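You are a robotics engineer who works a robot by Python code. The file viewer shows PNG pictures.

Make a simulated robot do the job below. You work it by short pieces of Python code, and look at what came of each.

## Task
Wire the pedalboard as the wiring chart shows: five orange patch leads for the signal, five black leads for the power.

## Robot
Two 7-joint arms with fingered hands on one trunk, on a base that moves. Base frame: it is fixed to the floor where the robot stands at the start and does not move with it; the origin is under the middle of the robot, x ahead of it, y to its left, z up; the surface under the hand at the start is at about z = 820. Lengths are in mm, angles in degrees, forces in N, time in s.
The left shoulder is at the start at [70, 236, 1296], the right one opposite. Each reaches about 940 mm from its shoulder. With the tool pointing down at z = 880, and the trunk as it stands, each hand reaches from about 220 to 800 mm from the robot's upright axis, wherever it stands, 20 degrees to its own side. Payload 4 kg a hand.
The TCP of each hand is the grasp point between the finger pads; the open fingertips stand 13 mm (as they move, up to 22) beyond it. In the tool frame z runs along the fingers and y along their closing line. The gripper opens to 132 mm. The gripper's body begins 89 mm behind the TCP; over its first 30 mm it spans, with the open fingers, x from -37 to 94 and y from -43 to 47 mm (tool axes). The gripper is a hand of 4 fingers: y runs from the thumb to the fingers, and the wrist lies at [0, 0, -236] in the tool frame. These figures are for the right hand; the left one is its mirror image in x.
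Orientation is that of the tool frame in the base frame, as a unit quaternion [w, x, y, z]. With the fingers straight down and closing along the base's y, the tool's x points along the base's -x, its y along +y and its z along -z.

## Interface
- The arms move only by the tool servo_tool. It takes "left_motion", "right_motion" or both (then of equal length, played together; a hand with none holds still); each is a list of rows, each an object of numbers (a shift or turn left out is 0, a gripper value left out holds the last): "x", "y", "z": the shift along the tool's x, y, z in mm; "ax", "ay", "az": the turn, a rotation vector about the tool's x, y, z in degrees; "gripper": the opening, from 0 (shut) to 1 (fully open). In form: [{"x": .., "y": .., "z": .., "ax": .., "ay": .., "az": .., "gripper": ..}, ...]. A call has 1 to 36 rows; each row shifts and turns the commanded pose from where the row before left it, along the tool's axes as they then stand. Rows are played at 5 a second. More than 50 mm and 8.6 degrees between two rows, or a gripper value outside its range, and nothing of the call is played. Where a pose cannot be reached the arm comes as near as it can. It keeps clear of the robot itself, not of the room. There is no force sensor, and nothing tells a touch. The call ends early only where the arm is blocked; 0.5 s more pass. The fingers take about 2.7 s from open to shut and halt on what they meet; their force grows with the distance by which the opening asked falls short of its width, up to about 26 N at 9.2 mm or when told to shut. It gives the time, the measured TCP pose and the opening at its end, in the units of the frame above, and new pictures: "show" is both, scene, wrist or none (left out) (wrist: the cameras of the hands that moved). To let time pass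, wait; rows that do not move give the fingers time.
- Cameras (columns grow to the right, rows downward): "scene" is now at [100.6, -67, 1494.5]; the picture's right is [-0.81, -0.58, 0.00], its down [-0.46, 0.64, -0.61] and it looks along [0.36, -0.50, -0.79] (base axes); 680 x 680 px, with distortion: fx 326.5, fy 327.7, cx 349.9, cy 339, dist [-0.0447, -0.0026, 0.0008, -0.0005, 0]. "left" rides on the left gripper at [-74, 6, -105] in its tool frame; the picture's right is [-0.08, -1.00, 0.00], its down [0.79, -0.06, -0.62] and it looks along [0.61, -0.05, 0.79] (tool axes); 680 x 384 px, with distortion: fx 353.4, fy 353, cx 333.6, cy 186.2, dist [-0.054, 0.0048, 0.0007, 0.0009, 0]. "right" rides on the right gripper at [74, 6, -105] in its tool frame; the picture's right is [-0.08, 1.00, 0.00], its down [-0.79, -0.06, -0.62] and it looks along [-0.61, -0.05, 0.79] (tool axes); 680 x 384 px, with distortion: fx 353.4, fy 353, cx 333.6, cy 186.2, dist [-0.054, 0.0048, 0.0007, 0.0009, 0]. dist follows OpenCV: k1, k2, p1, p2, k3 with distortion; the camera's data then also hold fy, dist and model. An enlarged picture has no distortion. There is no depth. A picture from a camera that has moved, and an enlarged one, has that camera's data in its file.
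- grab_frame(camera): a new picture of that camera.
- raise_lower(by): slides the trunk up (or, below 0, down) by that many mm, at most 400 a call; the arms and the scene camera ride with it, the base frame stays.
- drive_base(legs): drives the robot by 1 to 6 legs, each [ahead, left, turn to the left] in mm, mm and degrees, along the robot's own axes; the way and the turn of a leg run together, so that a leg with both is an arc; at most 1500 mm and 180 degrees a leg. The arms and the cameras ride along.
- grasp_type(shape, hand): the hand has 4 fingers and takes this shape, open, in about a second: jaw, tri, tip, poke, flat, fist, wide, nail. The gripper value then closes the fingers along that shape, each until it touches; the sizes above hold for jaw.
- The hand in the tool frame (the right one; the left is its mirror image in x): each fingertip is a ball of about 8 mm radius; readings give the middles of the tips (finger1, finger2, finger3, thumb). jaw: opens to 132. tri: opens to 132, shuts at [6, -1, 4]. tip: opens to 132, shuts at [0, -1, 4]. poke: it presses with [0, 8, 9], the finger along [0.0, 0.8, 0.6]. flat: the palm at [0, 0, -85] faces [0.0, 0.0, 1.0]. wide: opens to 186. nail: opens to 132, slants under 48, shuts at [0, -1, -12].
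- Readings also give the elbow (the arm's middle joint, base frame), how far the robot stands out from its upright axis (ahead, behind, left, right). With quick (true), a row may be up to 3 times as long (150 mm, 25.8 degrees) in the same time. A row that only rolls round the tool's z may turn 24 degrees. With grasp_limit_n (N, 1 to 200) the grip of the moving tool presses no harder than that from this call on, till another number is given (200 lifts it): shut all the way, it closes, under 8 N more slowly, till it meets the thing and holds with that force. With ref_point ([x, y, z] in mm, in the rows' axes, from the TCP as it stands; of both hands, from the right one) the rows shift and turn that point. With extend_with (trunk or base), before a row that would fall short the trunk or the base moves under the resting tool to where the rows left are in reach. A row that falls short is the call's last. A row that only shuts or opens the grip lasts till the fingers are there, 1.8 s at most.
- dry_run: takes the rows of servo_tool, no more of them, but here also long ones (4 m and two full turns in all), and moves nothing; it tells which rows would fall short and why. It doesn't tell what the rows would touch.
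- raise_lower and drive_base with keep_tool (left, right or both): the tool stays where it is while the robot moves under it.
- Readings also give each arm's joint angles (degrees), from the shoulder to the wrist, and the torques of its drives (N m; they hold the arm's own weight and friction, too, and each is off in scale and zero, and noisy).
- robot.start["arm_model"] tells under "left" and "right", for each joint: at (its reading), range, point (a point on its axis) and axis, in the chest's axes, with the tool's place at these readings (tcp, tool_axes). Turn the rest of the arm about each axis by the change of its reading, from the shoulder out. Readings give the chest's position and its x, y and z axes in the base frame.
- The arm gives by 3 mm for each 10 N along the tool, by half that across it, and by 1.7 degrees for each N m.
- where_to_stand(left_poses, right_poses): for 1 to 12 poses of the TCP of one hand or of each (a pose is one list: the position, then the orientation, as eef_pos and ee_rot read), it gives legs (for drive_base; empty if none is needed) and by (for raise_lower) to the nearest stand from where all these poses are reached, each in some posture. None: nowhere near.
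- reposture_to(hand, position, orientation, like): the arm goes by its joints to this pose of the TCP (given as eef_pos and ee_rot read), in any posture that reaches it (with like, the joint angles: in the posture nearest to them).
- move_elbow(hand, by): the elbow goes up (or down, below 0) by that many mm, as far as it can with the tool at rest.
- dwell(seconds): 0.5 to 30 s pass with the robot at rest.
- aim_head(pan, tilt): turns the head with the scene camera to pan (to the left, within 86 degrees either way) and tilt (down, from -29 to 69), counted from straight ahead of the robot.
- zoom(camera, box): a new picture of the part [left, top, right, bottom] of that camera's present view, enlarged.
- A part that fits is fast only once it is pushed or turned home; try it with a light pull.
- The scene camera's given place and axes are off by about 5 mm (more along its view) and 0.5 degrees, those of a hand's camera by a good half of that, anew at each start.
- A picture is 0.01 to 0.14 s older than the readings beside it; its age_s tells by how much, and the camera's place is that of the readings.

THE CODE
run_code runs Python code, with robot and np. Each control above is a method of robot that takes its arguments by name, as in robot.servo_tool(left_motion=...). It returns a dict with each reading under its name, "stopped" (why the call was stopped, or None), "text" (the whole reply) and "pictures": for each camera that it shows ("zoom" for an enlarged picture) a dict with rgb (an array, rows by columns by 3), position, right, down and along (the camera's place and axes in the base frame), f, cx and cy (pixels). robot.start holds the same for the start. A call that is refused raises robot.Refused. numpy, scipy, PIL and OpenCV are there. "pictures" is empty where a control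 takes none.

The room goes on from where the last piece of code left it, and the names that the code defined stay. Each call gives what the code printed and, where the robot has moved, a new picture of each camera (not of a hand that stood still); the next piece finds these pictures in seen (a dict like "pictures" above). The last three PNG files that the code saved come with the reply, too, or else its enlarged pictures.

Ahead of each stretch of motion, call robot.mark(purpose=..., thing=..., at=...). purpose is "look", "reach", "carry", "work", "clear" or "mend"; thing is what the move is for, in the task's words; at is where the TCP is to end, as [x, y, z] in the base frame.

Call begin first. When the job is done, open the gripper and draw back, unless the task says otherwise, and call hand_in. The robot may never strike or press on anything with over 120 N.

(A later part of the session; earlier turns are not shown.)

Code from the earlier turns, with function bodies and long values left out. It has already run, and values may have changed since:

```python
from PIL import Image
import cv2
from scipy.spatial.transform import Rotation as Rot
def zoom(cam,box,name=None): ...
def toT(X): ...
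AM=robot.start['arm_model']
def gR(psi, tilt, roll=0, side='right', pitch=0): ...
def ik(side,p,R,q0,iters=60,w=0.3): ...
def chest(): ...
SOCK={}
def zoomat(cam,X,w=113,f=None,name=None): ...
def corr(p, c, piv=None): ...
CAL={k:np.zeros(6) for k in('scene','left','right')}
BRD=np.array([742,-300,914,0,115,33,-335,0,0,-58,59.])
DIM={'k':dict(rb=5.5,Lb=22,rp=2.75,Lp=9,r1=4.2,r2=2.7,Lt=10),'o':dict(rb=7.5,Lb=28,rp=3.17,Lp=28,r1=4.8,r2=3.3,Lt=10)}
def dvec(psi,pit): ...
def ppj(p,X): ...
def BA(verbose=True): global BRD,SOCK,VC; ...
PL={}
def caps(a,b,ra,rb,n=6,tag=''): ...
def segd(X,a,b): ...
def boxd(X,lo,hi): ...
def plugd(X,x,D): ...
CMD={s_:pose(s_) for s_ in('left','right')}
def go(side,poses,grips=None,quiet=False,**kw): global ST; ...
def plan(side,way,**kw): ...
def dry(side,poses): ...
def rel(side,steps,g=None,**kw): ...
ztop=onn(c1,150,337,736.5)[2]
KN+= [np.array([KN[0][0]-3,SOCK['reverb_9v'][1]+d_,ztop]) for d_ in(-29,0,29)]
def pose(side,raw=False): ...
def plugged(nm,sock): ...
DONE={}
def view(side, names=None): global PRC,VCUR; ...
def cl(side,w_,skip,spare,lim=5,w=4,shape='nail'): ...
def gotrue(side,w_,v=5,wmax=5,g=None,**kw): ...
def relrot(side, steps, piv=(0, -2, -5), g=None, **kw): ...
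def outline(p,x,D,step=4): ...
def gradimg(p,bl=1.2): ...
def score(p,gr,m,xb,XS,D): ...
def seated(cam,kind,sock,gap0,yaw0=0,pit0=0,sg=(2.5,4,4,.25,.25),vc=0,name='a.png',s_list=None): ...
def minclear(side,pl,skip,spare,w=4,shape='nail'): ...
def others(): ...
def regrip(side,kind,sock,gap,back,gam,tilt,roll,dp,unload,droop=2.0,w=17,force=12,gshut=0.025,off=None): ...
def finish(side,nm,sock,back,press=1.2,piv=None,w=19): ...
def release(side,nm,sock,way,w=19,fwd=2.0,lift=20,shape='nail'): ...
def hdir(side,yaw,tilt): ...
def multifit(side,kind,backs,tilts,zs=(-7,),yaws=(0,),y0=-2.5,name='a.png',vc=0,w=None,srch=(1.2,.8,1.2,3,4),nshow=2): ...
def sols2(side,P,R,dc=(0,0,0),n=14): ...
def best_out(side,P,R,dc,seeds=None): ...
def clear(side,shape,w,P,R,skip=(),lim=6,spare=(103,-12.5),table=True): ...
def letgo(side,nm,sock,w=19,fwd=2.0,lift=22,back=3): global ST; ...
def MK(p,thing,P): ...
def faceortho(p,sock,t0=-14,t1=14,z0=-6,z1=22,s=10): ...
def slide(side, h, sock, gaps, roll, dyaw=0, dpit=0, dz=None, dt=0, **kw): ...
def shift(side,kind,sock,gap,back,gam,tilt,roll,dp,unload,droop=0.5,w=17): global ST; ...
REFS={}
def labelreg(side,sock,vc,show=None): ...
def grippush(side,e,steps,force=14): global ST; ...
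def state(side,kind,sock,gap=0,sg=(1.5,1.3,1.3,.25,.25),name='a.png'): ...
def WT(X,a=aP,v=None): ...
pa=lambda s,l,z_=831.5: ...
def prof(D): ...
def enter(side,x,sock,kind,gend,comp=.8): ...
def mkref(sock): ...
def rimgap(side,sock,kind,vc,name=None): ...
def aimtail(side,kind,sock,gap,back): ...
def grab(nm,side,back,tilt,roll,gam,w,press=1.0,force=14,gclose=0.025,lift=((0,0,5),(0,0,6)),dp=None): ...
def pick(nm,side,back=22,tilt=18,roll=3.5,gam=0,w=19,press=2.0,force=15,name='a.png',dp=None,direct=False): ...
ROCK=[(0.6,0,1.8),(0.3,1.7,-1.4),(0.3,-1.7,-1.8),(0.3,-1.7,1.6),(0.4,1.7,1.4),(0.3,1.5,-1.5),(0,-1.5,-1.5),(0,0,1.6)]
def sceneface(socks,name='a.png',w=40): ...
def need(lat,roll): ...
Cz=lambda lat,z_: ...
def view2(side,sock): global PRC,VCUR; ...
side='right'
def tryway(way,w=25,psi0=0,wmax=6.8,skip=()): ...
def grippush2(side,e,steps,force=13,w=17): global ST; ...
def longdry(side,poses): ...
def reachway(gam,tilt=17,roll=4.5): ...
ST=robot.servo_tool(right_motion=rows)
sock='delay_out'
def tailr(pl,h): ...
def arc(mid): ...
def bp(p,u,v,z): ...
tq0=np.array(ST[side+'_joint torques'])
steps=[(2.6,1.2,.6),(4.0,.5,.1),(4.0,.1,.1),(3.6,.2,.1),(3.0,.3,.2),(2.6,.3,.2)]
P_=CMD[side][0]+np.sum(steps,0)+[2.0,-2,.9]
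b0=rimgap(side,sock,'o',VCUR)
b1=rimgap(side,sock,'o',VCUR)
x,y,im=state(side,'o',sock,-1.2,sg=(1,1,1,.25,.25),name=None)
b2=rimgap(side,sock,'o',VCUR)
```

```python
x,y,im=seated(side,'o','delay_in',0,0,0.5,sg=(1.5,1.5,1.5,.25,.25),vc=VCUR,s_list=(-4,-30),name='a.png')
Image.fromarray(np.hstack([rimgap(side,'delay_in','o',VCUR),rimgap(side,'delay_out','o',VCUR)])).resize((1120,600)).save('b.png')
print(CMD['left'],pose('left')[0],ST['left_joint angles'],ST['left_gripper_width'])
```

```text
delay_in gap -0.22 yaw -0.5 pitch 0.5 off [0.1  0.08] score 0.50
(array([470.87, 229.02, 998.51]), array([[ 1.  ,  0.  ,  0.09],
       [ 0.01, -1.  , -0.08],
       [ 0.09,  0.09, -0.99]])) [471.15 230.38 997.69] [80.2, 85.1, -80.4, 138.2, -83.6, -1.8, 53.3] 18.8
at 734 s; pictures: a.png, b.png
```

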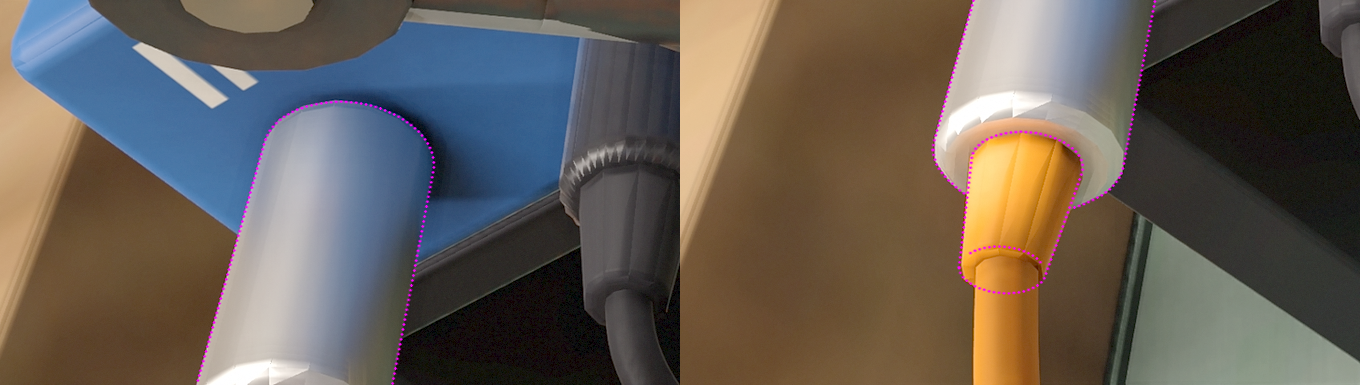

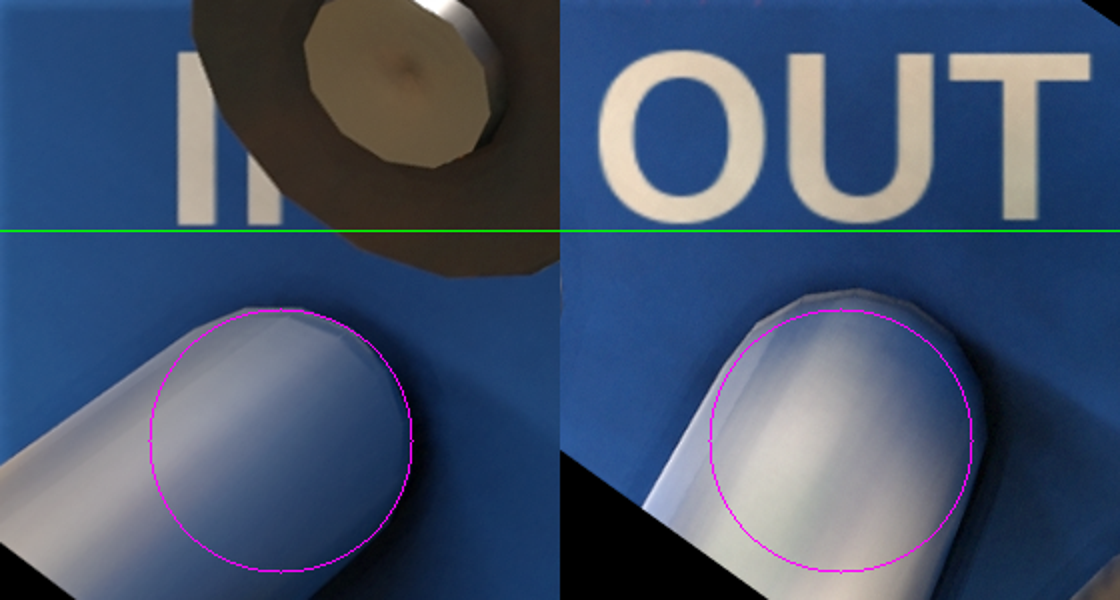

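```python
way=[([697,-125,960],0,14,27,16),([690,-232,968],0,14,18,24)]
pl=plan(side,way,psi0=0,wmax=6);print(len(pl),minclear(side,pl,(),(103,-12.5),w=19));d=dry(side,pl);print(d)
if 'every row' in d:
    MK('clear','orange plug in DELAY OUT',pl[-1][0]);go(side,pl)
    ims=[]
    for s_,k_ in (('tuner_9v','k'),('tuner_out','o'),('chorus_in','o')):
        view2(side,s_);ims.append(rimgap(side,s_,k_,VCUR));seated(side,k_,s_,-.8,0,0.5,sg=(1.2,1.5,1.5,.25,.25),vc=VCUR,s_list=(-6,-24) if k_=='k' else (-4,-30),name='a.png' if s_=='tuner_out' else None)
    Image.fromarray(np.hstack(ims)).resize((1680,600)).save('b.png')
    sceneface(['delay_in','delay_9v','delay_out'],'c.png')
```

```text
8 [16.9, 24.5, 26.8, 30, 30, 30, 30, 30]
every row is in reach
right t=735.8 [ 690.92 -236.96  967.39] [-0.05 14.2  18.24] err [ 0.92 -4.96 -0.61] w 19.1 q [91, 43, -101, 105, -57, -6, 62]
obs 2 label 0.84 (-0.1, -0.4) true-cmd [ 0.52 -4.73 -0.13]
tuner_9v gap -0.65 yaw -0.3 pitch 2.2 off [ 0.07 -0.11] score 0.50
obs 2 label 0.70 (-0.1, -0.5) true-cmd [ 0.57 -4.73 -0.13]
tuner_out gap -0.90 yaw -0.4 pitch 0.8 off [0.16 0.07] score 0.49
obs 2 label 0.15 (-3.5, -2.7) true-cmd [ 0.48 -4.82 -0.31]
chorus_in gap -0.67 yaw 0.3 pitch 1.1 off [-0.11 -0.05] score 0.39
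at 736 s; pictures: scene, right, a.png, b.png, c.png
```

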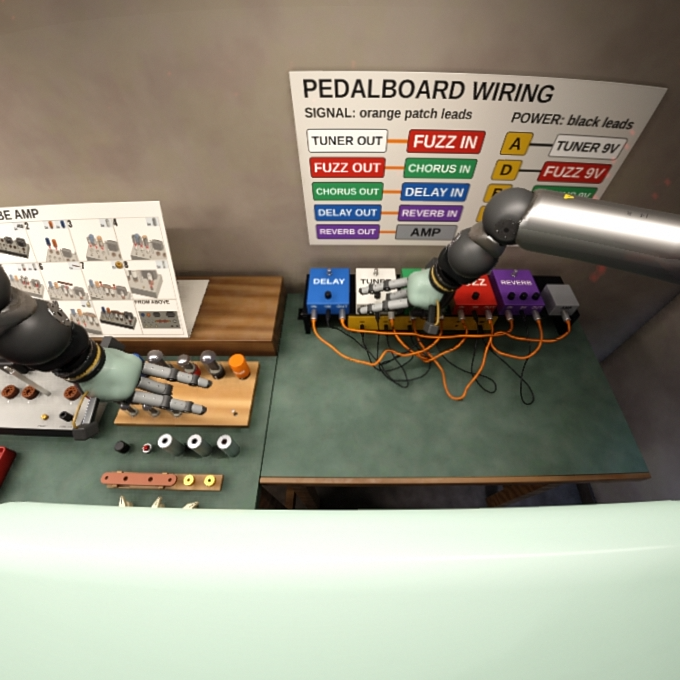

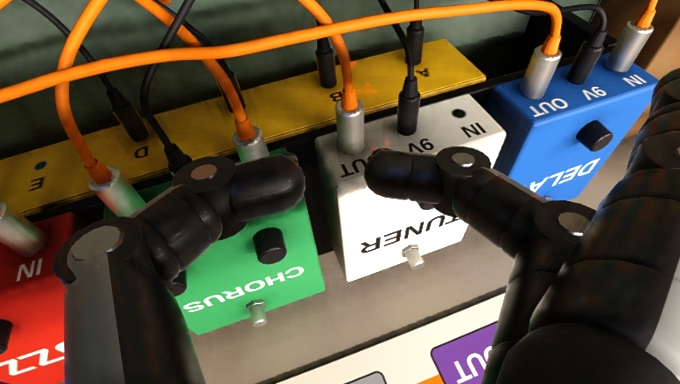

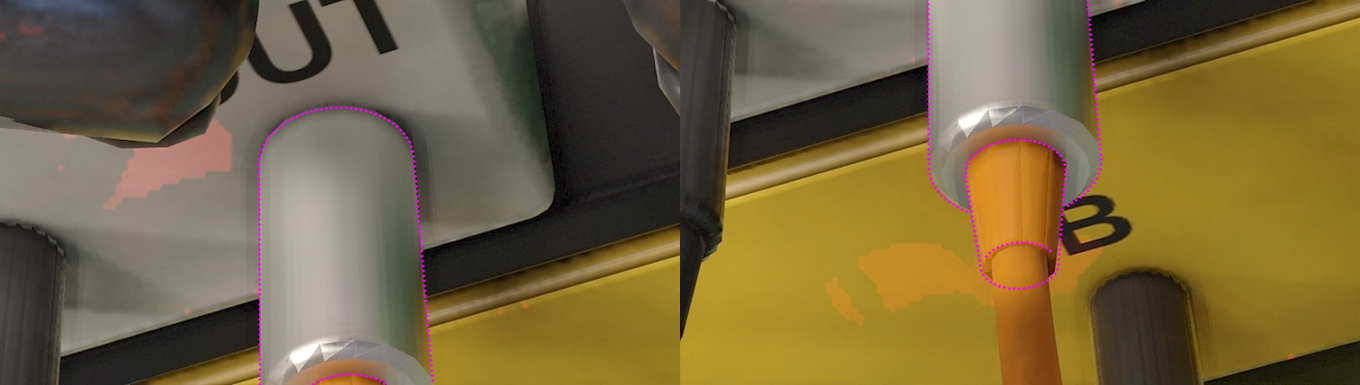

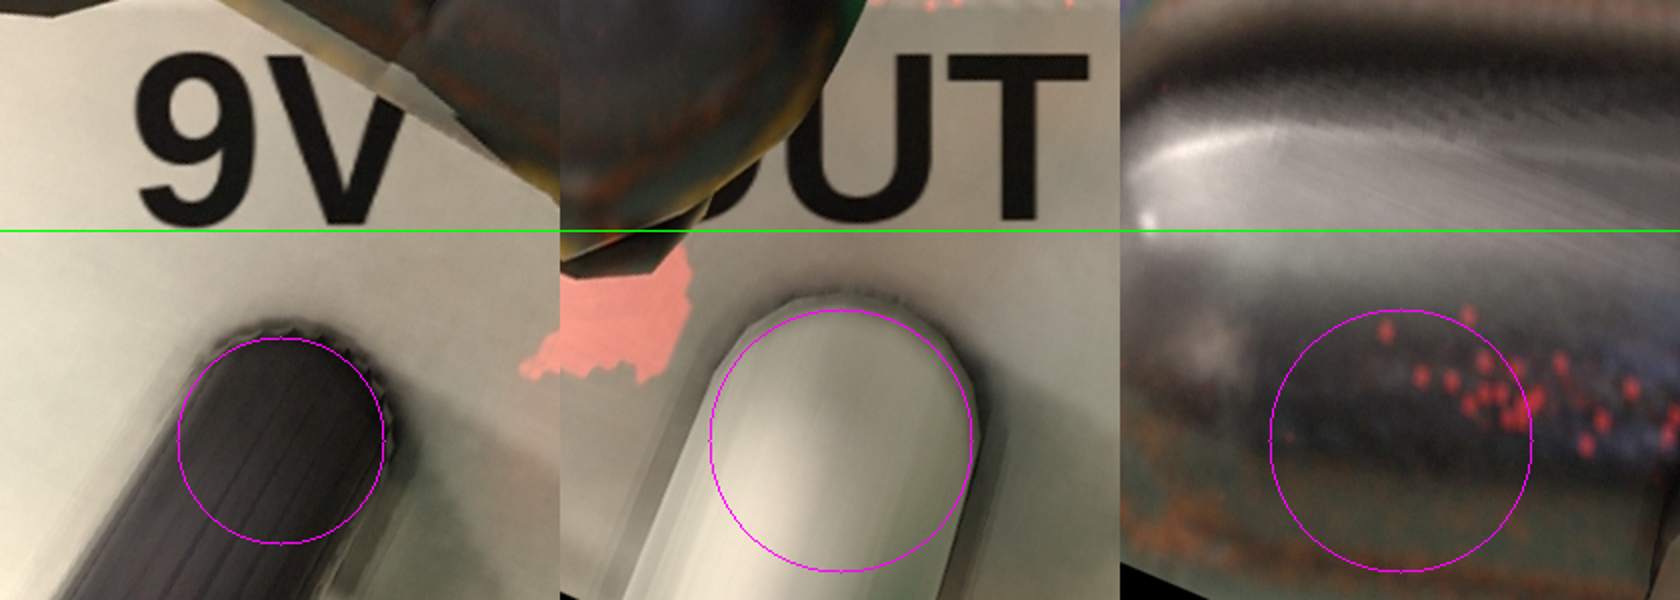

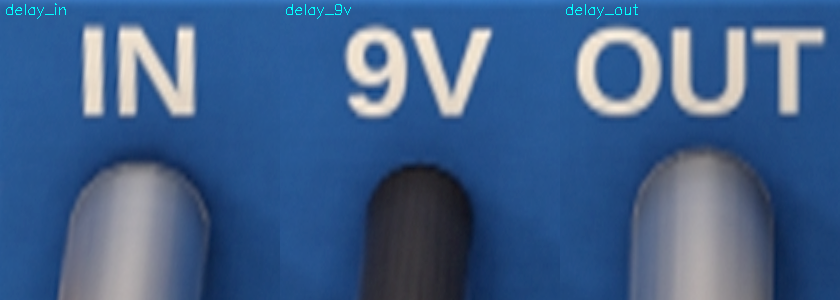

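```python
ims=[]
for s_ in ('A','B','D'):
    view2(side,s_);ims.append(rimgap(side,s_,'k',VCUR));seated(side,'k',s_,-.8,0,0.5,sg=(1.2,1.5,1.5,.25,.25),vc=VCUR,s_list=(-6,-24),name=None)
    print('slope',(PRC[0]+PRC[1]@[74,6,-105]-SOCK[s_]))
Image.fromarray(np.hstack(ims)).resize((1680,600)).save('b.png')
sceneface(['A','B','C','D','F'],'c.png')
```

```text
obs 2 label 0.87 (-0.1, -0.1) true-cmd [ 0.5  -4.77 -0.27]
A gap -0.30 yaw 1.1 pitch 2.0 off [ 0.07 -0.1 ] score 0.50
slope [-144.52 -109.24  185.92]
obs 2 label 0.82 (-0.2, -0.2) true-cmd [ 0.54 -4.71 -0.26]
B gap -0.45 yaw 1.4 pitch 1.7 off [-0.08 -0.06] score 0.59
slope [-144.12  -49.18  185.92]
obs 2 label 0.97 (0.2, 0.1) true-cmd [ 0.47 -4.9  -0.32]
D gap 0.41 yaw -0.0 pitch 0.8 off [ 0.05 -0.04] score 0.55
slope [-143.45   70.64  185.86]
at 736 s; pictures: b.png, c.png
```

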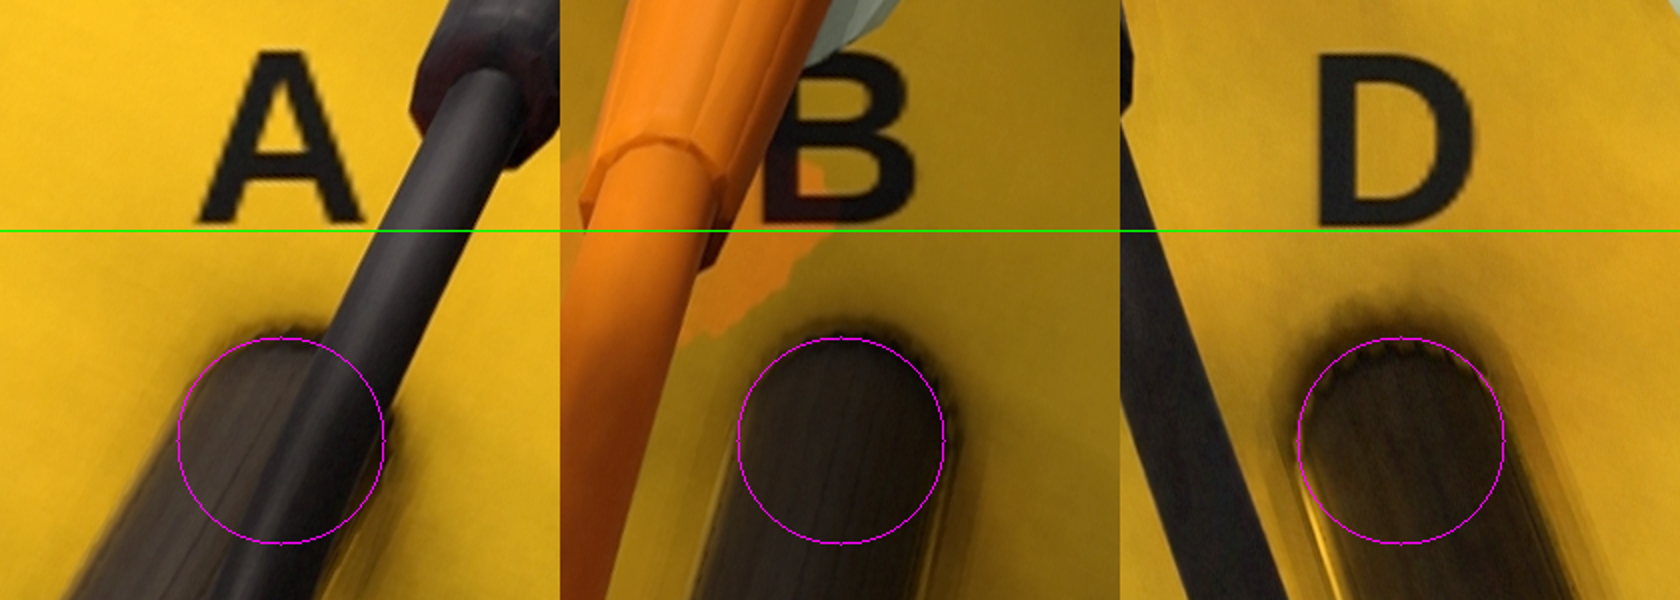

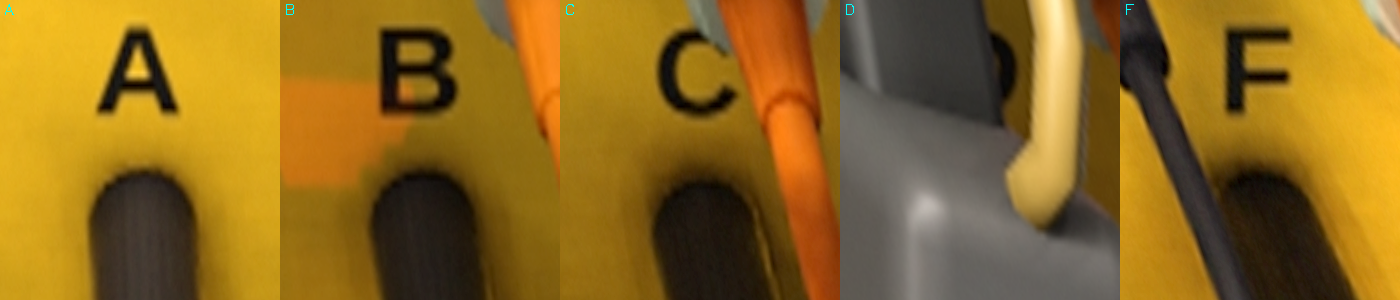

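```python
def boost(im,g=.55):
    im=im.astype(float);return (255*(im/max(1,np.percentile(im,99.5))).clip(0,1)**g).astype(np.uint8)
view2(side,'D')
ims=[]
for s_ in ('A','B','C','D'):
    fr=[corr(zoomat(side,SOCK[s_]+[0,0,5],113),CAL[side]+VCUR) for _ in range(4)]
    im=np.mean([faceortho(p,s_,-12,12,-6,20,s=16).astype(float) for p in fr],0);im=boost(im).copy()
    cv2.circle(im,(192,320),int(5.6*16),(255,0,255),1);ims.append(im)
Image.fromarray(np.hstack(ims)).save('a.png')
ims=[]
for s_ in ('A','B','C','F','delay_9v'):
    fr=[corr(zoomat('scene',SOCK[s_]+[0,0,5],113),CAL['scene']+VC[('scene',2)]) for _ in range(4)]
    im=np.mean([faceortho(p,s_,-10,10,-6,20,s=16).astype(float) for p in fr],0);im=boost(im).copy();ims.append(im)
Image.fromarray(np.hstack(ims)).save('b.png')
ims=[]
for s_ in ('A','B','C','D','F','delay_9v'):
    p0,v0=REFS[s_];p0=corr(p0,CAL['scene']+VC[('scene',v0)]);im=boost(faceortho(p0,s_,-8,8,-6,20,s=16)).copy();cv2.circle(im,(128,320),int(5.6*16),(255,0,255),1);ims.append(im)
Image.fromarray(np.hstack(ims)).save('c.png')
```

```text
obs 2 label 0.97 (0.2, 0.1) true-cmd [ 0.48 -4.91 -0.33]
at 736 s; pictures: a.png, b.png, c.png
```

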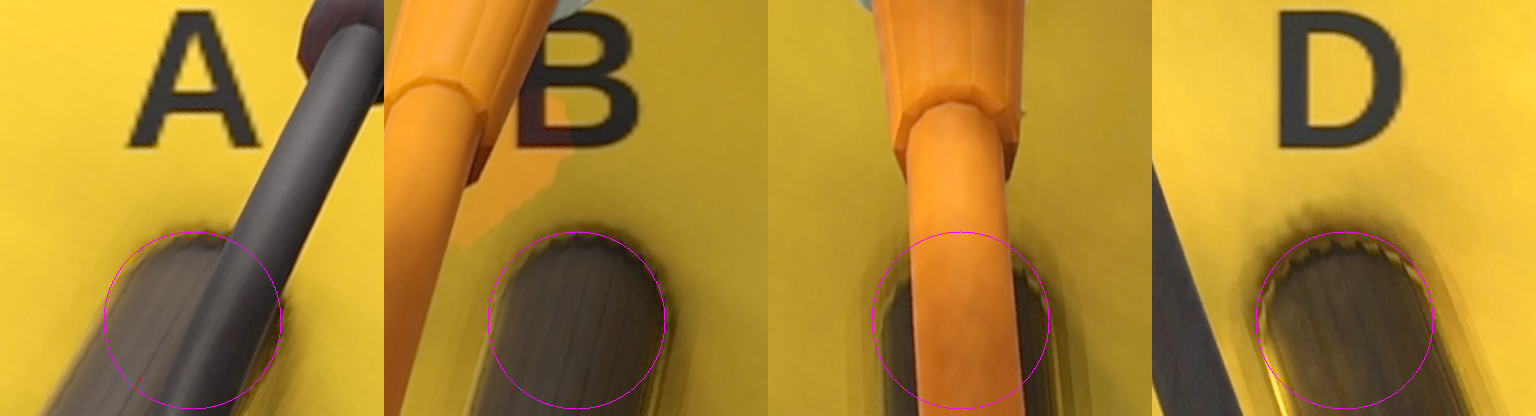

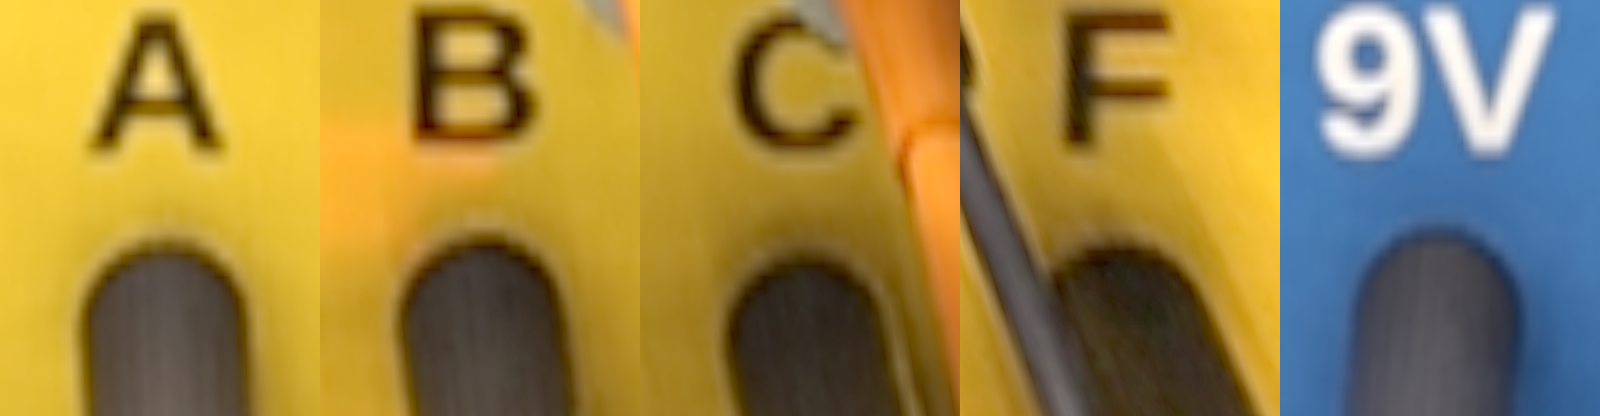

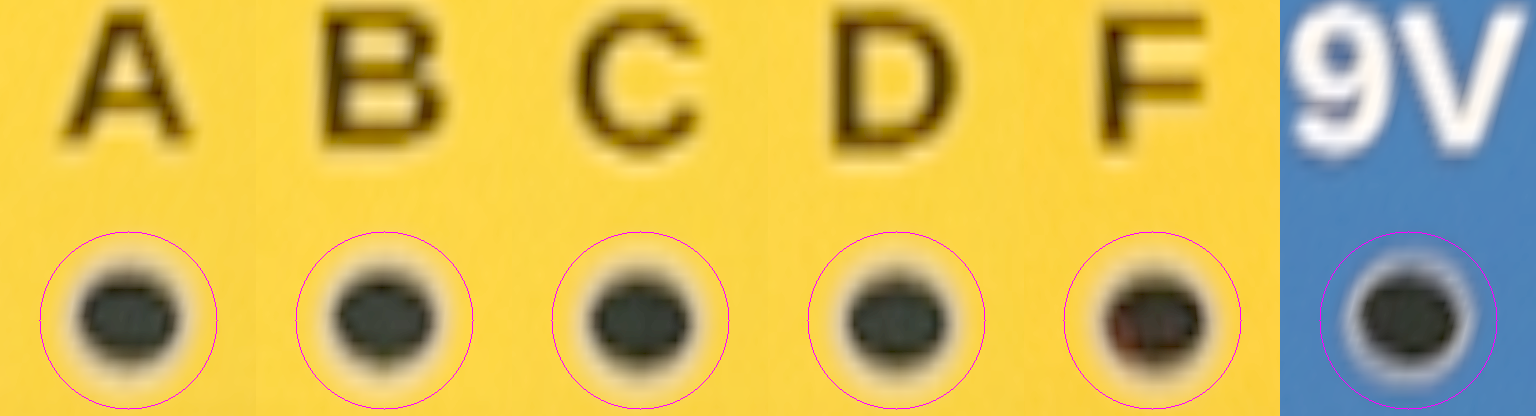

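```python
print(ST['right_fingertips'],ztop,KN)
TS=np.array([-23,103,-12.5])
def ikq(P,R,q0):
    c,Rc=chest();q,e=ik(side,Rc.T@(np.array(P,float)-c),Rc.T@R,np.array(q0,float));rg=np.array(AM[side]['range']);return q,e,np.minimum(q-rg[:,0],rg[:,1]-q).min()
q0=np.array(ST['right_joint angles'])
for s_,off,rolls in (('delay_in',(-35,4,11),(-20,-30)),('C',(-31,5,9),(-56,-66)),('D',(-31,7,8),(-56,)),('F',(-31,7,8),(-56,))):
    for roll in rolls:
        for yaw in (0,20,40):
            for tilt in (-10,7):
                R=gR(yaw,tilt,roll,side);P=SOCK[s_]+off-R@TS;q,e,m=ikq(P,R,q0);print(s_,roll,yaw,tilt,np.round(P),np.round(q),'e %.1f m %.0f'%(e,m))
```

```text
[[23.1, 102.4, -11.3], [0.3, 17.3, -10.5], [-23.0, 102.8, -11.6], [0.2, -19.1, -12.6]] 945.2974394716114 [array([758.  , -65.83, 945.3 ]), array([ 757.43, -181.72,  945.3 ]), array([ 756.42, -272.23,  945.3 ]), array([ 756.16, -323.92,  945.3 ]), array([ 755.71, -413.75,  945.3 ]), array([ 755.  , -558.78,  945.3 ]), array([ 755.  , -529.78,  945.3 ]), array([ 755.  , -500.78,  945.3 ])]
delay_in -20 0 -10 [ 678. -129.  960.] [  99.  -12. -124.   57.  -82.   28.   65.] e 20.5 m 2
delay_in -20 0 7 [ 682. -131.  953.] [ 101.  -12. -123.   69.  -79.   12.   77.] e 0.0 m 5
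delay_in -20 20 -10 [ 714. -131.  960.] [  99.  -14. -127.   55.  -80.   23.   46.] e 21.6 m 4
delay_in -20 20 7 [ 718. -132.  953.] [  96.   -6. -113.   68.  -82.   -4.   53.] e 0.1 m 2
delay_in -20 40 -10 [ 748. -121.  960.] [  97.  -15. -123.   50.  -80.   13.   25.] e 20.1 m 4
delay_in -20 40 7 [ 752. -121.  953.] [  97.   -4. -115.   68.  -73.   -5.   32.] e 0.0 m 11
delay_in -30 0 -10 [ 678. -122.  976.] [ 106.  -16. -133.   63.  -77.   35.   73.] e 43.8 m 7
delay_in -30 0 7 [ 682. -126.  970.] [ 107.  -17. -131.   72.  -76.   19.   80.] e 21.9 m 6
delay_in -30 20 -10 [ 712. -125.  976.] [ 102.  -15. -126.   59.  -83.   18.   51.] e 38.8 m 1
delay_in -30 20 7 [ 716. -127.  970.] [ 102.  -18. -127.   65.  -80.    7.   58.] e 0.0 m 4
delay_in -30 40 -10 [ 744. -116.  976.] [  99.  -17. -123.   55.  -82.    7.   31.] e 26.8 m 2
delay_in -30 40 7 [ 749. -117.  970.] [  98.  -10. -117.   69.  -79.  -10.   37.] e 0.1 m 5
C -56 0 -10 [ 681. -327.  953.] [ 107.   -3. -142.   83.  -77.   17.   77.] e 79.0 m 5
C -56 0 7 [ 684. -333.  949.] [ 107.   -4. -142.   89.  -77.    4.   78.] e 57.2 m 5
C -56 20 -10 [ 705. -332.  953.] [ 106.   -4. -143.   84.  -77.    4.   64.] e 58.2 m 4
C -56 20 7 [ 710. -336.  949.] [ 105.   -5. -144.   91.  -77.   -9.   68.] e 30.3 m 3
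C -56 40 -10 [ 728. -328.  953.] [ 104.   -6. -144.   86.  -77.   -9.   54.] e 30.3 m 3
C -56 40 7 [ 735. -330.  949.] [ 103.   -5. -146.   96.  -78.  -27.   63.] e 0.0 m 1
C -66 0 -10 [ 681. -312.  963.] [ 109.   -5. -141.   87.  -77.   16.   81.] e 112.4 m 6
C -66 0 7 [ 684. -319.  960.] [ 109.   -4. -141.   92.  -77.    4.   78.] e 92.7 m 6
C -66 20 -10 [ 699. -318.  963.] [ 108.   -5. -142.   89.  -77.    3.   68.] e 91.3 m 5
C -66 20 7 [ 705. -323.  960.] [ 108.   -6. -143.   94.  -77.  -10.   68.] e 66.5 m 4
C -66 40 -10 [ 719. -317.  963.] [ 107.   -6. -143.   91.  -77.  -11.   58.] e 64.1 m 4
C -66 40 7 [ 725. -319.  960.] [  97.   17. -129.  101.  -77.  -49.   41.] e 69.8 m 7
D -56 0 -10 [ 681. -385.  952.] [ 106.    2. -144.   84.  -77.   13.   73.] e 71.2 m 3
D -56 0 7 [ 684. -391.  948.] [ 106.    2. -145.   90.  -77.    1.   76.] e 47.9 m 2
D -56 20 -10 [ 704. -390.  952.] [ 105.    1. -145.   85.  -77.    1.   61.] e 48.4 m 2
D -56 20 7 [ 709. -394.  948.] [  98.   24. -128.   97.  -77.  -32.   49.] e 69.6 m 7
D -56 40 -10 [ 728. -386.  952.] [  98.   21. -128.   92.  -77.  -31.   36.] e 67.4 m 7
D -56 40 7 [ 734. -388.  948.] [  99.   10. -139.   99.  -83.  -40.   56.] e 0.5 m 1
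F -56 0 -10 [ 680. -505.  952.] [ 104.   17. -145.   82.  -77.    2.   62.] e 65.8 m 2
F -56 0 7 [ 683. -511.  948.] [  97.   38. -127.   93.  -77.  -31.   50.] e 85.5 m 7
F -56 20 -10 [ 703. -510.  952.] [  96.   35. -127.   88.  -77.  -30.   37.] e 82.7 m 7
F -56 20 7 [ 709. -514.  948.] [  96.   37. -129.   98.  -77.  -44.   40.] e 42.2 m 7
F -56 40 -10 [ 727. -506.  952.] [ 100.   16. -144.   90.  -82.  -29.   47.] e 0.0 m 2
F -56 40 7 [ 733. -508.  948.] [  97.   36. -133.  102.  -73.  -56.   31.] e 0.5 m 11
at 736 s; pictures: none, as the robot has not moved
```

```python
view2(side,'D')
fw=corr(robot.grab_frame(camera=side)['pictures'][side],CAL[side]+VCUR)
pw=[corr(zoom(side,b_),CAL[side]+VCUR) for b_ in ([0,0,340,192],[200,0,540,192])]
Image.fromarray(np.vstack([cv2.resize(p['rgb'],None,fx=1.5,fy=1.5) for p in pw])).save('a.png')
psn=corr(zoomat('scene',np.array([670,-330,890.]),170),CAL['scene']+VC[('scene',2)]);Image.fromarray(cv2.resize(psn['rgb'],None,fx=1.5,fy=1.5)).save('b.png')
print(toT(fw['position']),toT(psn['position']))
```

```text
obs 2 label 0.97 (0.2, 0.1) true-cmd [ 0.49 -4.91 -0.33]
[ 599.61 -257.97 1048.43] [ 238.9  -114.8  1519.93]
at 736 s; pictures: a.png, b.png
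```

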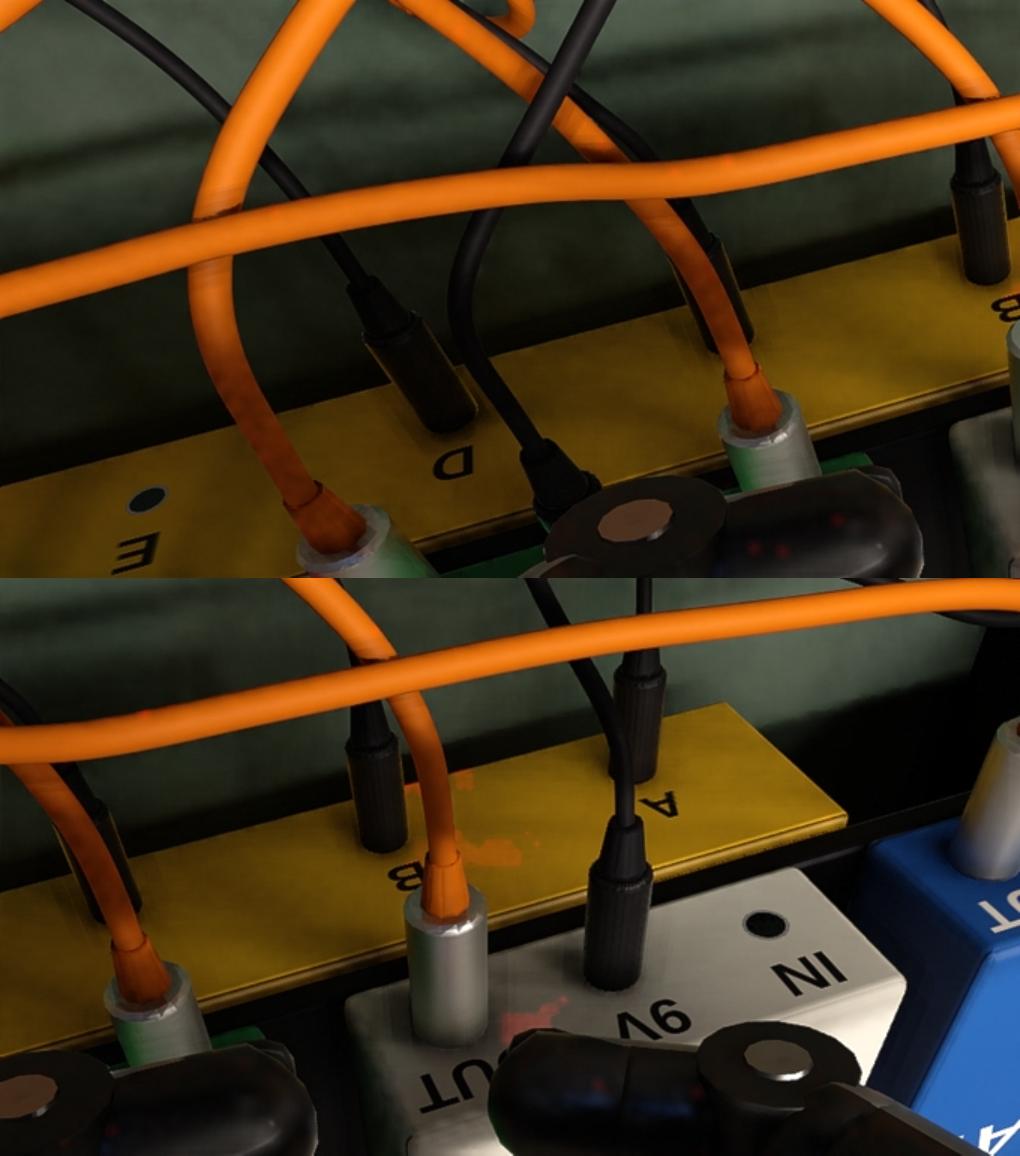

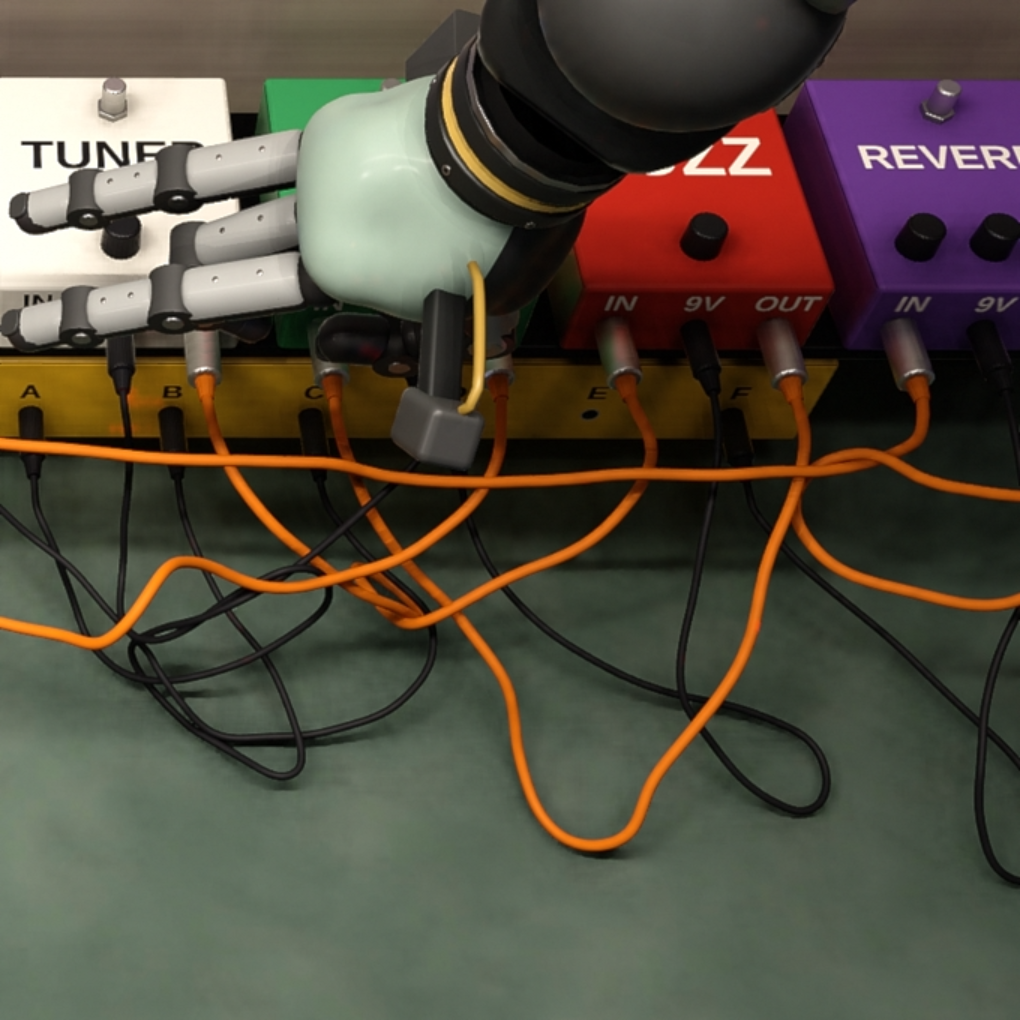

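```python
def ray(p,u,v):
    d=np.array(p['along'])+np.array(p['right'])*(u-p['cx'])/p['f']+np.array(p['down'])*(v-p['cy'])/p['f'];o=toT(p['position']);return o,toT(np.array(p['position'])+d)-o
def dens(tr,n=40): tr=np.array(tr,float);return np.concatenate([np.linspace(tr[i],tr[i+1],n) for i in range(len(tr)-1)])
def tri2(p,tr,trs,sc=1.5):
    S=dens(trs)/1.5;out=[]
    for u,v in tr:
        o,d=ray(p,u/sc,v/sc);zs=np.arange(825,935,.5);X=o+np.outer((zs-o[2])/d[2],d);U=ppj(psn,X);e=np.linalg.norm(U[:,None]-S[None],axis=2).min(1);i=e.argmin();out.append(np.r_[X[i],e[i],(e<e[i]+1).sum()*.5])
    return np.array(out)
s5=[(0,443),(200,458),(340,464),(420,480),(520,482),(650,472),(800,471),(870,460),(915,440),(921,405)]
o5=np.vstack([tri2(pw[0],[(0,296),(200,242),(400,200),(560,180),(680,180),(850,148),(1020,118)],s5),tri2(pw[1],[(700,50),(1000,17)],s5)]);print(np.round(o5,1))
print(np.round(tri2(pw[0],[(300,490),(250,420),(215,330),(212,230),(240,150),(290,65),(330,0)],[(501,410),(497,460),(475,500),(430,540),(370,568),(300,585),(250,580)]),1))
print(np.round(tri2(pw[0],[(480,220),(530,130),(595,0)],[(415,465),(380,495),(320,550),(250,590)]),1))
print(np.round(tri2(pw[0],[(742,368),(715,295),(660,215),(560,105),(480,45),(410,0)],[(335,400),(340,445),(360,490),(395,545),(440,598),(490,660)]),1))
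print(np.round(tri2(pw[1],[(443,277),(428,172),(390,102),(345,47),(298,0)],[(207,400),(215,440),(235,480),(280,532),(330,570),(400,610)]),1))
```

```text
[[ 663.  -342.7  917.5    0.4    7. ]
 [ 661.7 -319.3  919.     0.3    7.5]
 [ 663.  -297.   918.     0.1    7. ]
 [ 662.1 -277.3  924.5    0.6    9.5]
 [ 666.4 -263.8  923.5    0.4    8.5]
 [ 666.4 -241.8  926.     0.5    8. ]
 [ 671.  -216.9  921.     0.2    7. ]
 [ 672.  -176.3  924.5    0.4    6. ]
 [ 674.2 -132.4  932.     4.8    4.5]]
[[ 698.2 -329.9  922.     6.2   20.5]
 [ 682.2 -326.   926.     0.4    7. ]
 [ 672.9 -325.1  919.     0.1    6. ]
 [ 662.1 -318.7  916.     0.2    5.5]
 [ 657.3 -313.3  908.     0.1    5. ]
 [ 651.7 -304.7  901.5    0.3    6. ]
 [ 646.4 -297.   899.5    0.2    5. ]]
[[ 672.1 -291.6  910.     0.2   13.5]
 [ 662.1 -280.3  910.     0.2   13.5]
 [ 650.2 -266.8  906.5    0.2   14.5]]
[[ 698.3 -264.7  922.5    0.2    6.5]
 [ 686.  -264.8  920.5    0.3    8. ]
 [ 676.8 -268.6  912.     0.2    7.5]
 [ 662.1 -276.1  905.     0.3    7. ]
 [ 657.  -284.   894.     0.2    7.5]
 [ 653.6 -291.8  883.     0.4    8. ]]
[[ 699.9 -214.7  921.5    0.8    4. ]
 [ 681.4 -216.2  921.5    0.2    2.5]
 [ 671.2 -220.1  919.     0.2    3. ]
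 [ 664.7 -224.4  914.5    0.4    3.5]
 [ 658.2 -229.4  913.     0.3    3. ]]
at 736 s; pictures: none, as the robot has not moved
```

```python
CAB={'o5':[(700,-99,921),(682,-104,921),(674,-135,924),(672,-176,924),(671,-217,923),(666,-242,925),(666,-264,923),(662,-277,923),(662,-300,919),(662,-343,918),(666,-400,918),(670,-450,917),(678,-485,919),(698,-497,921)],
'o1a':[(698,-331,921),(682,-327,922),(673,-325,919),(662,-319,914),(657,-313,908),(651,-305,902),(646,-297,899),(635,-260,885),(640,-210,880)],
'k3b':[(704,-298,921),(685,-297,917),(672,-292,911),(662,-280,909),(650,-267,905)],
'o2b':[(698,-265,921),(686,-265,920),(677,-268,913),(662,-276,905),(657,-284,894),(653,-292,883)],
'o3b':[(700,-215,921),(681,-216,921),(671,-220,918),(664,-224,914),(658,-229,910),(645,-250,890)],
'o3a':[(699,-381,921),(680,-385,918),(665,-382,911),(650,-365,898),(640,-330,880)],
'k4b':[(703,-414,921),(680,-413,915),(660,-408,900),(635,-400,870)],
'o2a':[(698,-447,921),(680,-448,918),(665,-440,910),(645,-425,890)],
'o4':[(672,-490,918),(675,-470,923),(668,-450,915),(660,-445,900),(645,-470,885)],
'k2b':[(704,-182,921),(680,-182,914),(660,-180,895)]}
CP=np.vstack([dens(c_,8) for c_ in CAB.values()])
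def trimodel(side,shape='tri',w=14):
    sx=1 if side=='right' else -1;S=[];d=(w-28.2)/2
    f=[(21+d,5),(36.5+d,-10),(47.5+d*.55,-41),(23,-87)];t=[(-24.5-d,3.5),(-34.5-d,-14),(-54-d*.55,-40),(-25,-85)]
    chains=[(f,0,7.6,'f'),(t,0,8.8,'t')]+([(f,23*sx,7.6,'g')] if shape=='tri' else [])
    for ch,x_,r0,nm in chains:
        P=[(x_,*q) for q in ch];S+=[(np.array(P[0],float),r0,nm+'tip')]+caps(P[0],P[1],r0,r0+.5,4,nm+'dist')[1:]+caps(P[1],P[2],9.7,10,6,nm+'mid')+caps(P[2],P[3],10.5,11,7,nm+'prox')
    for x_,nm in ((-23*sx,'front'),)+(((23*sx,'rear'),) if shape!='tri' else ()): S+=caps((x_,102.8,-11.6),(x_,23,-87),7.8,10.8,22,nm)
    for x_ in(-25,0,25):
        for y_ in(-30,0,33):
            for z_ in(-101,-125):S.append((np.array([x_*sx,y_,z_],float),13,'palm'))
    for y_ in(-4,16):
        for z_ in(-99,-120):S.append((np.array([84*sx,y_,z_],float),11,'cam'))
    S+=caps((0,0,-150),(0,0,-236),38,45,4,'wrist')
    return np.array([s[0] for s in S]),np.array([s[1] for s in S]),[s[2] for s in S]
from scipy.spatial import cKDTree
CT=cKDTree(CP);RB=Rot.from_euler('z',BRD[3],degrees=True).as_matrix()
def hardd(X,skip):
    Y=(X-BRD[:3])@RB
    ob={nm:plugd(X,x,DIM[nm[0]]) for nm,x in PL.items() if nm not in skip and abs(x[1]-X[:,1].mean())<330}
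    ob['supply']=boxd(Y,(0,-185,-80),(80,185,-22));ob['plate']=boxd(Y,(0,-385,-23),(140,290,-15));ob['pedals']=boxd(Y,(0,-365,-15),(115,283,ztop-BRD[2]))
    ob['knobs']=np.minimum.reduce([segd(X,k,k+[0,0,10])-9 for k in KN]);ob['mat']=X[:,2]-820
    return ob
def evalp(M,Ps,Rs,skip):
    C,r,tag=M;X=(Ps[:,None]+np.einsum('nij,kj->nki',Rs,C)).reshape(-1,3);ob=hardd(X,skip);hd=(np.minimum.reduce(list(ob.values())).reshape(len(Ps),-1)-r).min(1)
    sd=(CT.query(X)[0].reshape(len(Ps),-1)-r-2.6).min(1);return hd,sd
FD=np.array([0,79.8,75.4]);FD/=np.linalg.norm(FD)
def Rfrom(az,sl_n,sl_t):
    # finger direction leans by sl_n,sl_t (tip toward +n,+t); az = heading of the finger's inner side
    d=np.array([np.tan(np.radians(sl_n)),np.tan(np.radians(sl_t)),-1]);d/=np.linalg.norm(d);i_=dvec(az,0);i_=i_-d*(i_@d);i_/=np.linalg.norm(i_)
    IN=np.array([0,-FD[2],FD[1]]);return np.stack([d,i_,np.cross(d,i_)],1)@np.stack([FD,IN,np.cross(FD,IN)],1).T
rg_=np.random.default_rng(0);RES={}
for s_ in ('C','D','F'):
  for hand,shape,push in (('right','tri','front'),('left','tri','front'),('right','tip','front'),('right','tip','rear')):
    M=trimodel(hand,shape);T=np.array([(-23 if (hand=='right')==(push=='front') else 23),102.8,-11.6]);N=5000
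    Y=np.c_[rg_.uniform(-180,180,N),rg_.uniform(-20,35,N),rg_.uniform(-35,35,N),rg_.uniform(0,180,N)]
    Rs=np.array([Rfrom(*y[:3]) for y in Y]);B=SOCK[s_]+np.c_[np.full(N,-30.5),10.5*np.cos(np.radians(Y[:,3])),10.5*np.sin(np.radians(Y[:,3]))];Ps=B-Rs@T
    hd,sd=evalp(M,Ps,Rs,(DONE[s_],));RES[s_,hand,shape,push]=(Y,Ps,Rs,hd,sd);sc=np.minimum(hd,sd+3)
    print(s_,hand,shape,push,[(int(a0),round(float(sc[(Y[:,0]>=a0)&(Y[:,0]<a0+30)].max()),1)) for a0 in range(-180,180,30)])
```

```text
C right tri front [(-180, 1.4), (-150, 1.0), (-120, 5.0), (-90, 5.9), (-60, 8.0), (-30, 1.2), (0, -2.2), (30, -1.3), (60, 2.1), (90, 5.1), (120, 3.2), (150, 0.9)]
C left tri front [(-180, 3.5), (-150, 7.7), (-120, 7.4), (-90, 3.3), (-60, -2.5), (-30, 1.1), (0, 4.6), (30, 5.8), (60, 3.5), (90, 1.5), (120, 0.7), (150, 0.9)]
C right tip front [(-180, 0.4), (-150, 0.3), (-120, 1.5), (-90, 2.4), (-60, 0.3), (-30, -1.9), (0, -2.1), (30, -2.7), (60, -8.3), (90, -8.6), (120, -2.3), (150, -0.3)]
C right tip rear [(-180, -0.7), (-150, -1.9), (-120, -10.3), (-90, -8.8), (-60, -3.0), (-30, -0.5), (0, -0.8), (30, 2.5), (60, -0.3), (90, -1.8), (120, 0.5), (150, -1.0)]
D right tri front [(-180, 3.3), (-150, 1.1), (-120, 2.9), (-90, 4.1), (-60, 5.2), (-30, 3.3), (0, 1.6), (30, 1.0), (60, 4.2), (90, 7.5), (120, 7.0), (150, 6.0)]
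D left tri front [(-180, 2.1), (-150, 4.5), (-120, 6.2), (-90, 5.1), (-60, 1.2), (-30, 1.5), (0, 4.6), (30, 7.6), (60, 6.8), (90, 4.8), (120, 3.1), (150, 1.0)]
D right tip front [(-180, 0.5), (-150, 1.2), (-120, 2.0), (-90, 4.5), (-60, 4.7), (-30, 0.7), (0, -0.3), (30, -2.5), (60, -9.6), (90, -9.5), (120, -1.5), (150, -0.4)]
D right tip rear [(-180, 3.1), (-150, -0.6), (-120, -8.4), (-90, -10.6), (-60, -3.1), (-30, -0.9), (0, 1.4), (30, 2.7), (60, 4.4), (90, 2.4), (120, 4.2), (150, 1.0)]
F right tri front [(-180, 5.4), (-150, 4.8), (-120, 4.4), (-90, 4.2), (-60, 6.7), (-30, 2.4), (0, -2.6), (30, -2.6), (60, -0.5), (90, 4.8), (120, 7.8), (150, 7.5)]
F left tri front [(-180, 4.0), (-150, 3.8), (-120, 5.2), (-90, 0.9), (-60, -3.1), (-30, -3.2), (0, 1.3), (30, 6.5), (60, 8.0), (90, 5.5), (120, 4.7), (150, 3.6)]
F right tip front [(-180, 1.3), (-150, 1.2), (-120, 0.8), (-90, 2.2), (-60, 4.8), (-30, -2.4), (0, -1.5), (30, -4.0), (60, -9.8), (90, -9.1), (120, -1.3), (150, 0.2)]
F right tip rear [(-180, 3.9), (-150, 2.1), (-120, -8.9), (-90, -9.5), (-60, -2.8), (-30, -2.4), (0, -2.0), (30, 0.0), (60, 1.7), (90, 3.0), (120, 4.3), (150, 2.9)]
at 736 s; pictures: none, as the robot has not moved
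```

```python
M=trimodel('right','tri');T=np.array([-23,102.8,-11.6])
def posey(s_,Y,back=30.5,rho=10.5):
    Y=np.atleast_2d(Y);Rs=np.array([Rfrom(*y[:3]) for y in Y]);B=SOCK[s_]+np.c_[np.full(len(Y),-back),rho*np.cos(np.radians(Y[:,3])),rho*np.sin(np.radians(Y[:,3]))];return B-Rs@T,Rs
def bestik(P,R,dz=0):
    c,Rc=chest();c=c+[0,0,dz];rg=np.array(AM[side]['range']);out=[]
    for q0 in ([j1,j2,j3,90,-50,0,j7] for j1,j2,j3 in((60,40,-70),(85,40,-100),(105,10,-130)) for j7 in(-120,60)):
        q,e=ik(side,Rc.T@(P-c),Rc.T@R,np.array(q0,float))
        if e<2:out.append((np.minimum(q-rg[:,0],rg[:,1]-q).min(),q))
    return max(out,key=lambda o:o[0]) if out else (-1,np.zeros(7))
BEST={}
for s_ in ('C','D','F'):
  for az in (-60,-45,-30,75,90,105,120):
    pop=np.c_[np.full(1500,az),rg_.uniform(-15,35,1500),rg_.uniform(-35,35,1500),rg_.uniform(20,160,1500)]
    for sh in (5,2,0):
        Ps,Rs=posey(s_,pop);hd,sd=evalp(M,Ps,Rs,(DONE[s_],));sc=np.minimum(hd,sd+3);o=np.argsort(-sc)[:15];b=(pop[o[0]].copy(),Ps[o[0]],Rs[o[0]],hd[o[0]],sd[o[0]])
        if sh:pop=pop[o[rg_.integers(0,15,500)]]+rg_.normal(size=(500,4))*[0,1,1,3]*sh*.6;pop[:,3]=pop[:,3].clip(20,160);pop[0]=b[0]
    BEST[s_,az]=b;m0,q=bestik(b[1],b[2]);m1,q1=bestik(b[1],b[2],90);print(s_,np.round(b[0]),'hard %.1f soft %.1f'%b[3:],'ik %.0f'%m0,np.round(q).astype(int),'up90 %.0f'%m1)
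```

```text
C [-60.  10. -28.  70.] hard 9.3 soft 6.2 ik -1 [0 0 0 0 0 0 0] up90 -1
C [-45.  19. -31.  85.] hard 10.2 soft 7.2 ik -1 [0 0 0 0 0 0 0] up90 2
C [-30.  24. -24.  91.] hard 6.6 soft 3.6 ik 5 [  79   21 -131  102   27 -110  -79] up90 11
C [75. 30. 18. 84.] hard 5.2 soft 1.8 ik 27 [  62   58  -96   99    0   20 -145] up90 23
C [90. 24. 17. 88.] hard 6.8 soft 3.3 ik 23 [  85   51 -124   94    5   29 -140] up90 23
C [105.  22.  13. 104.] hard 7.4 soft 4.1 ik 21 [  90   46 -126   91   -6   34 -146] up90 20
C [120.  19.  19.  79.] hard 6.3 soft 3.5 ik 15 [  91   41 -128   84  -10   49 -157] up90 14
D [-60.  20. -20.  99.] hard 6.8 soft 3.7 ik -1 [0 0 0 0 0 0 0] up90 2
D [-45.  19. -16.  82.] hard 6.8 soft 3.7 ik 5 [  69   36 -112  105   16 -110  -67] up90 12
D [-30.  29. -17.  76.] hard 10.5 soft 3.3 ik 10 [  82   32 -133  110    5 -105  -48] up90 9
D [75. 30. 26. 92.] hard 6.8 soft 3.7 ik 29 [  59   63  -95   91    4   38 -143] up90 28
D [90. 27. 31. 98.] hard 9.1 soft 6.1 ik 27 [  76   56 -120   81   16   53 -140] up90 31
D [105.  25.  34. 106.] hard 9.8 soft 6.9 ik 20 [  79   52 -122   75    9   65 -152] up90 19
D [120.  21.  33. 100.] hard 9.7 soft 6.7 ik 9 [  86   46 -130   72    1   71 -163] up90 14
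F [-60.  20. -21.  82.] hard 6.7 soft 3.7 ik 4 [  61   48  -99  105    4 -111  -52] up90 10
F [-45.  23. -19.  81.] hard 7.5 soft 4.5 ik 14 [  77   49 -123  109    5 -101  -50] up90 13
F [-30.  24. -23.  92.] hard 6.9 soft 3.7 ik 10 [  70   46 -104  105  -74  -99    0] up90 13
F [75. 27. 15. 71.] hard 0.2 soft -2.9 ik 26 [  65   70  -98   87   -5   42 -146] up90 25
F [90. 22. 17. 78.] hard 3.2 soft 0.1 ik 20 [  86   61 -127   79    3   55 -143] up90 25
F [105.  18.  27.  92.] hard 5.6 soft 2.6 ik 18 [  81   53 -124   62   -2   79 -154] up90 19
F [120.  15.  26.  94.] hard 8.0 soft 5.0 ik 13 [  84   33 -134   38  -68   96  136] up90 12
at 736 s; pictures: none, as the robot has not moved
```

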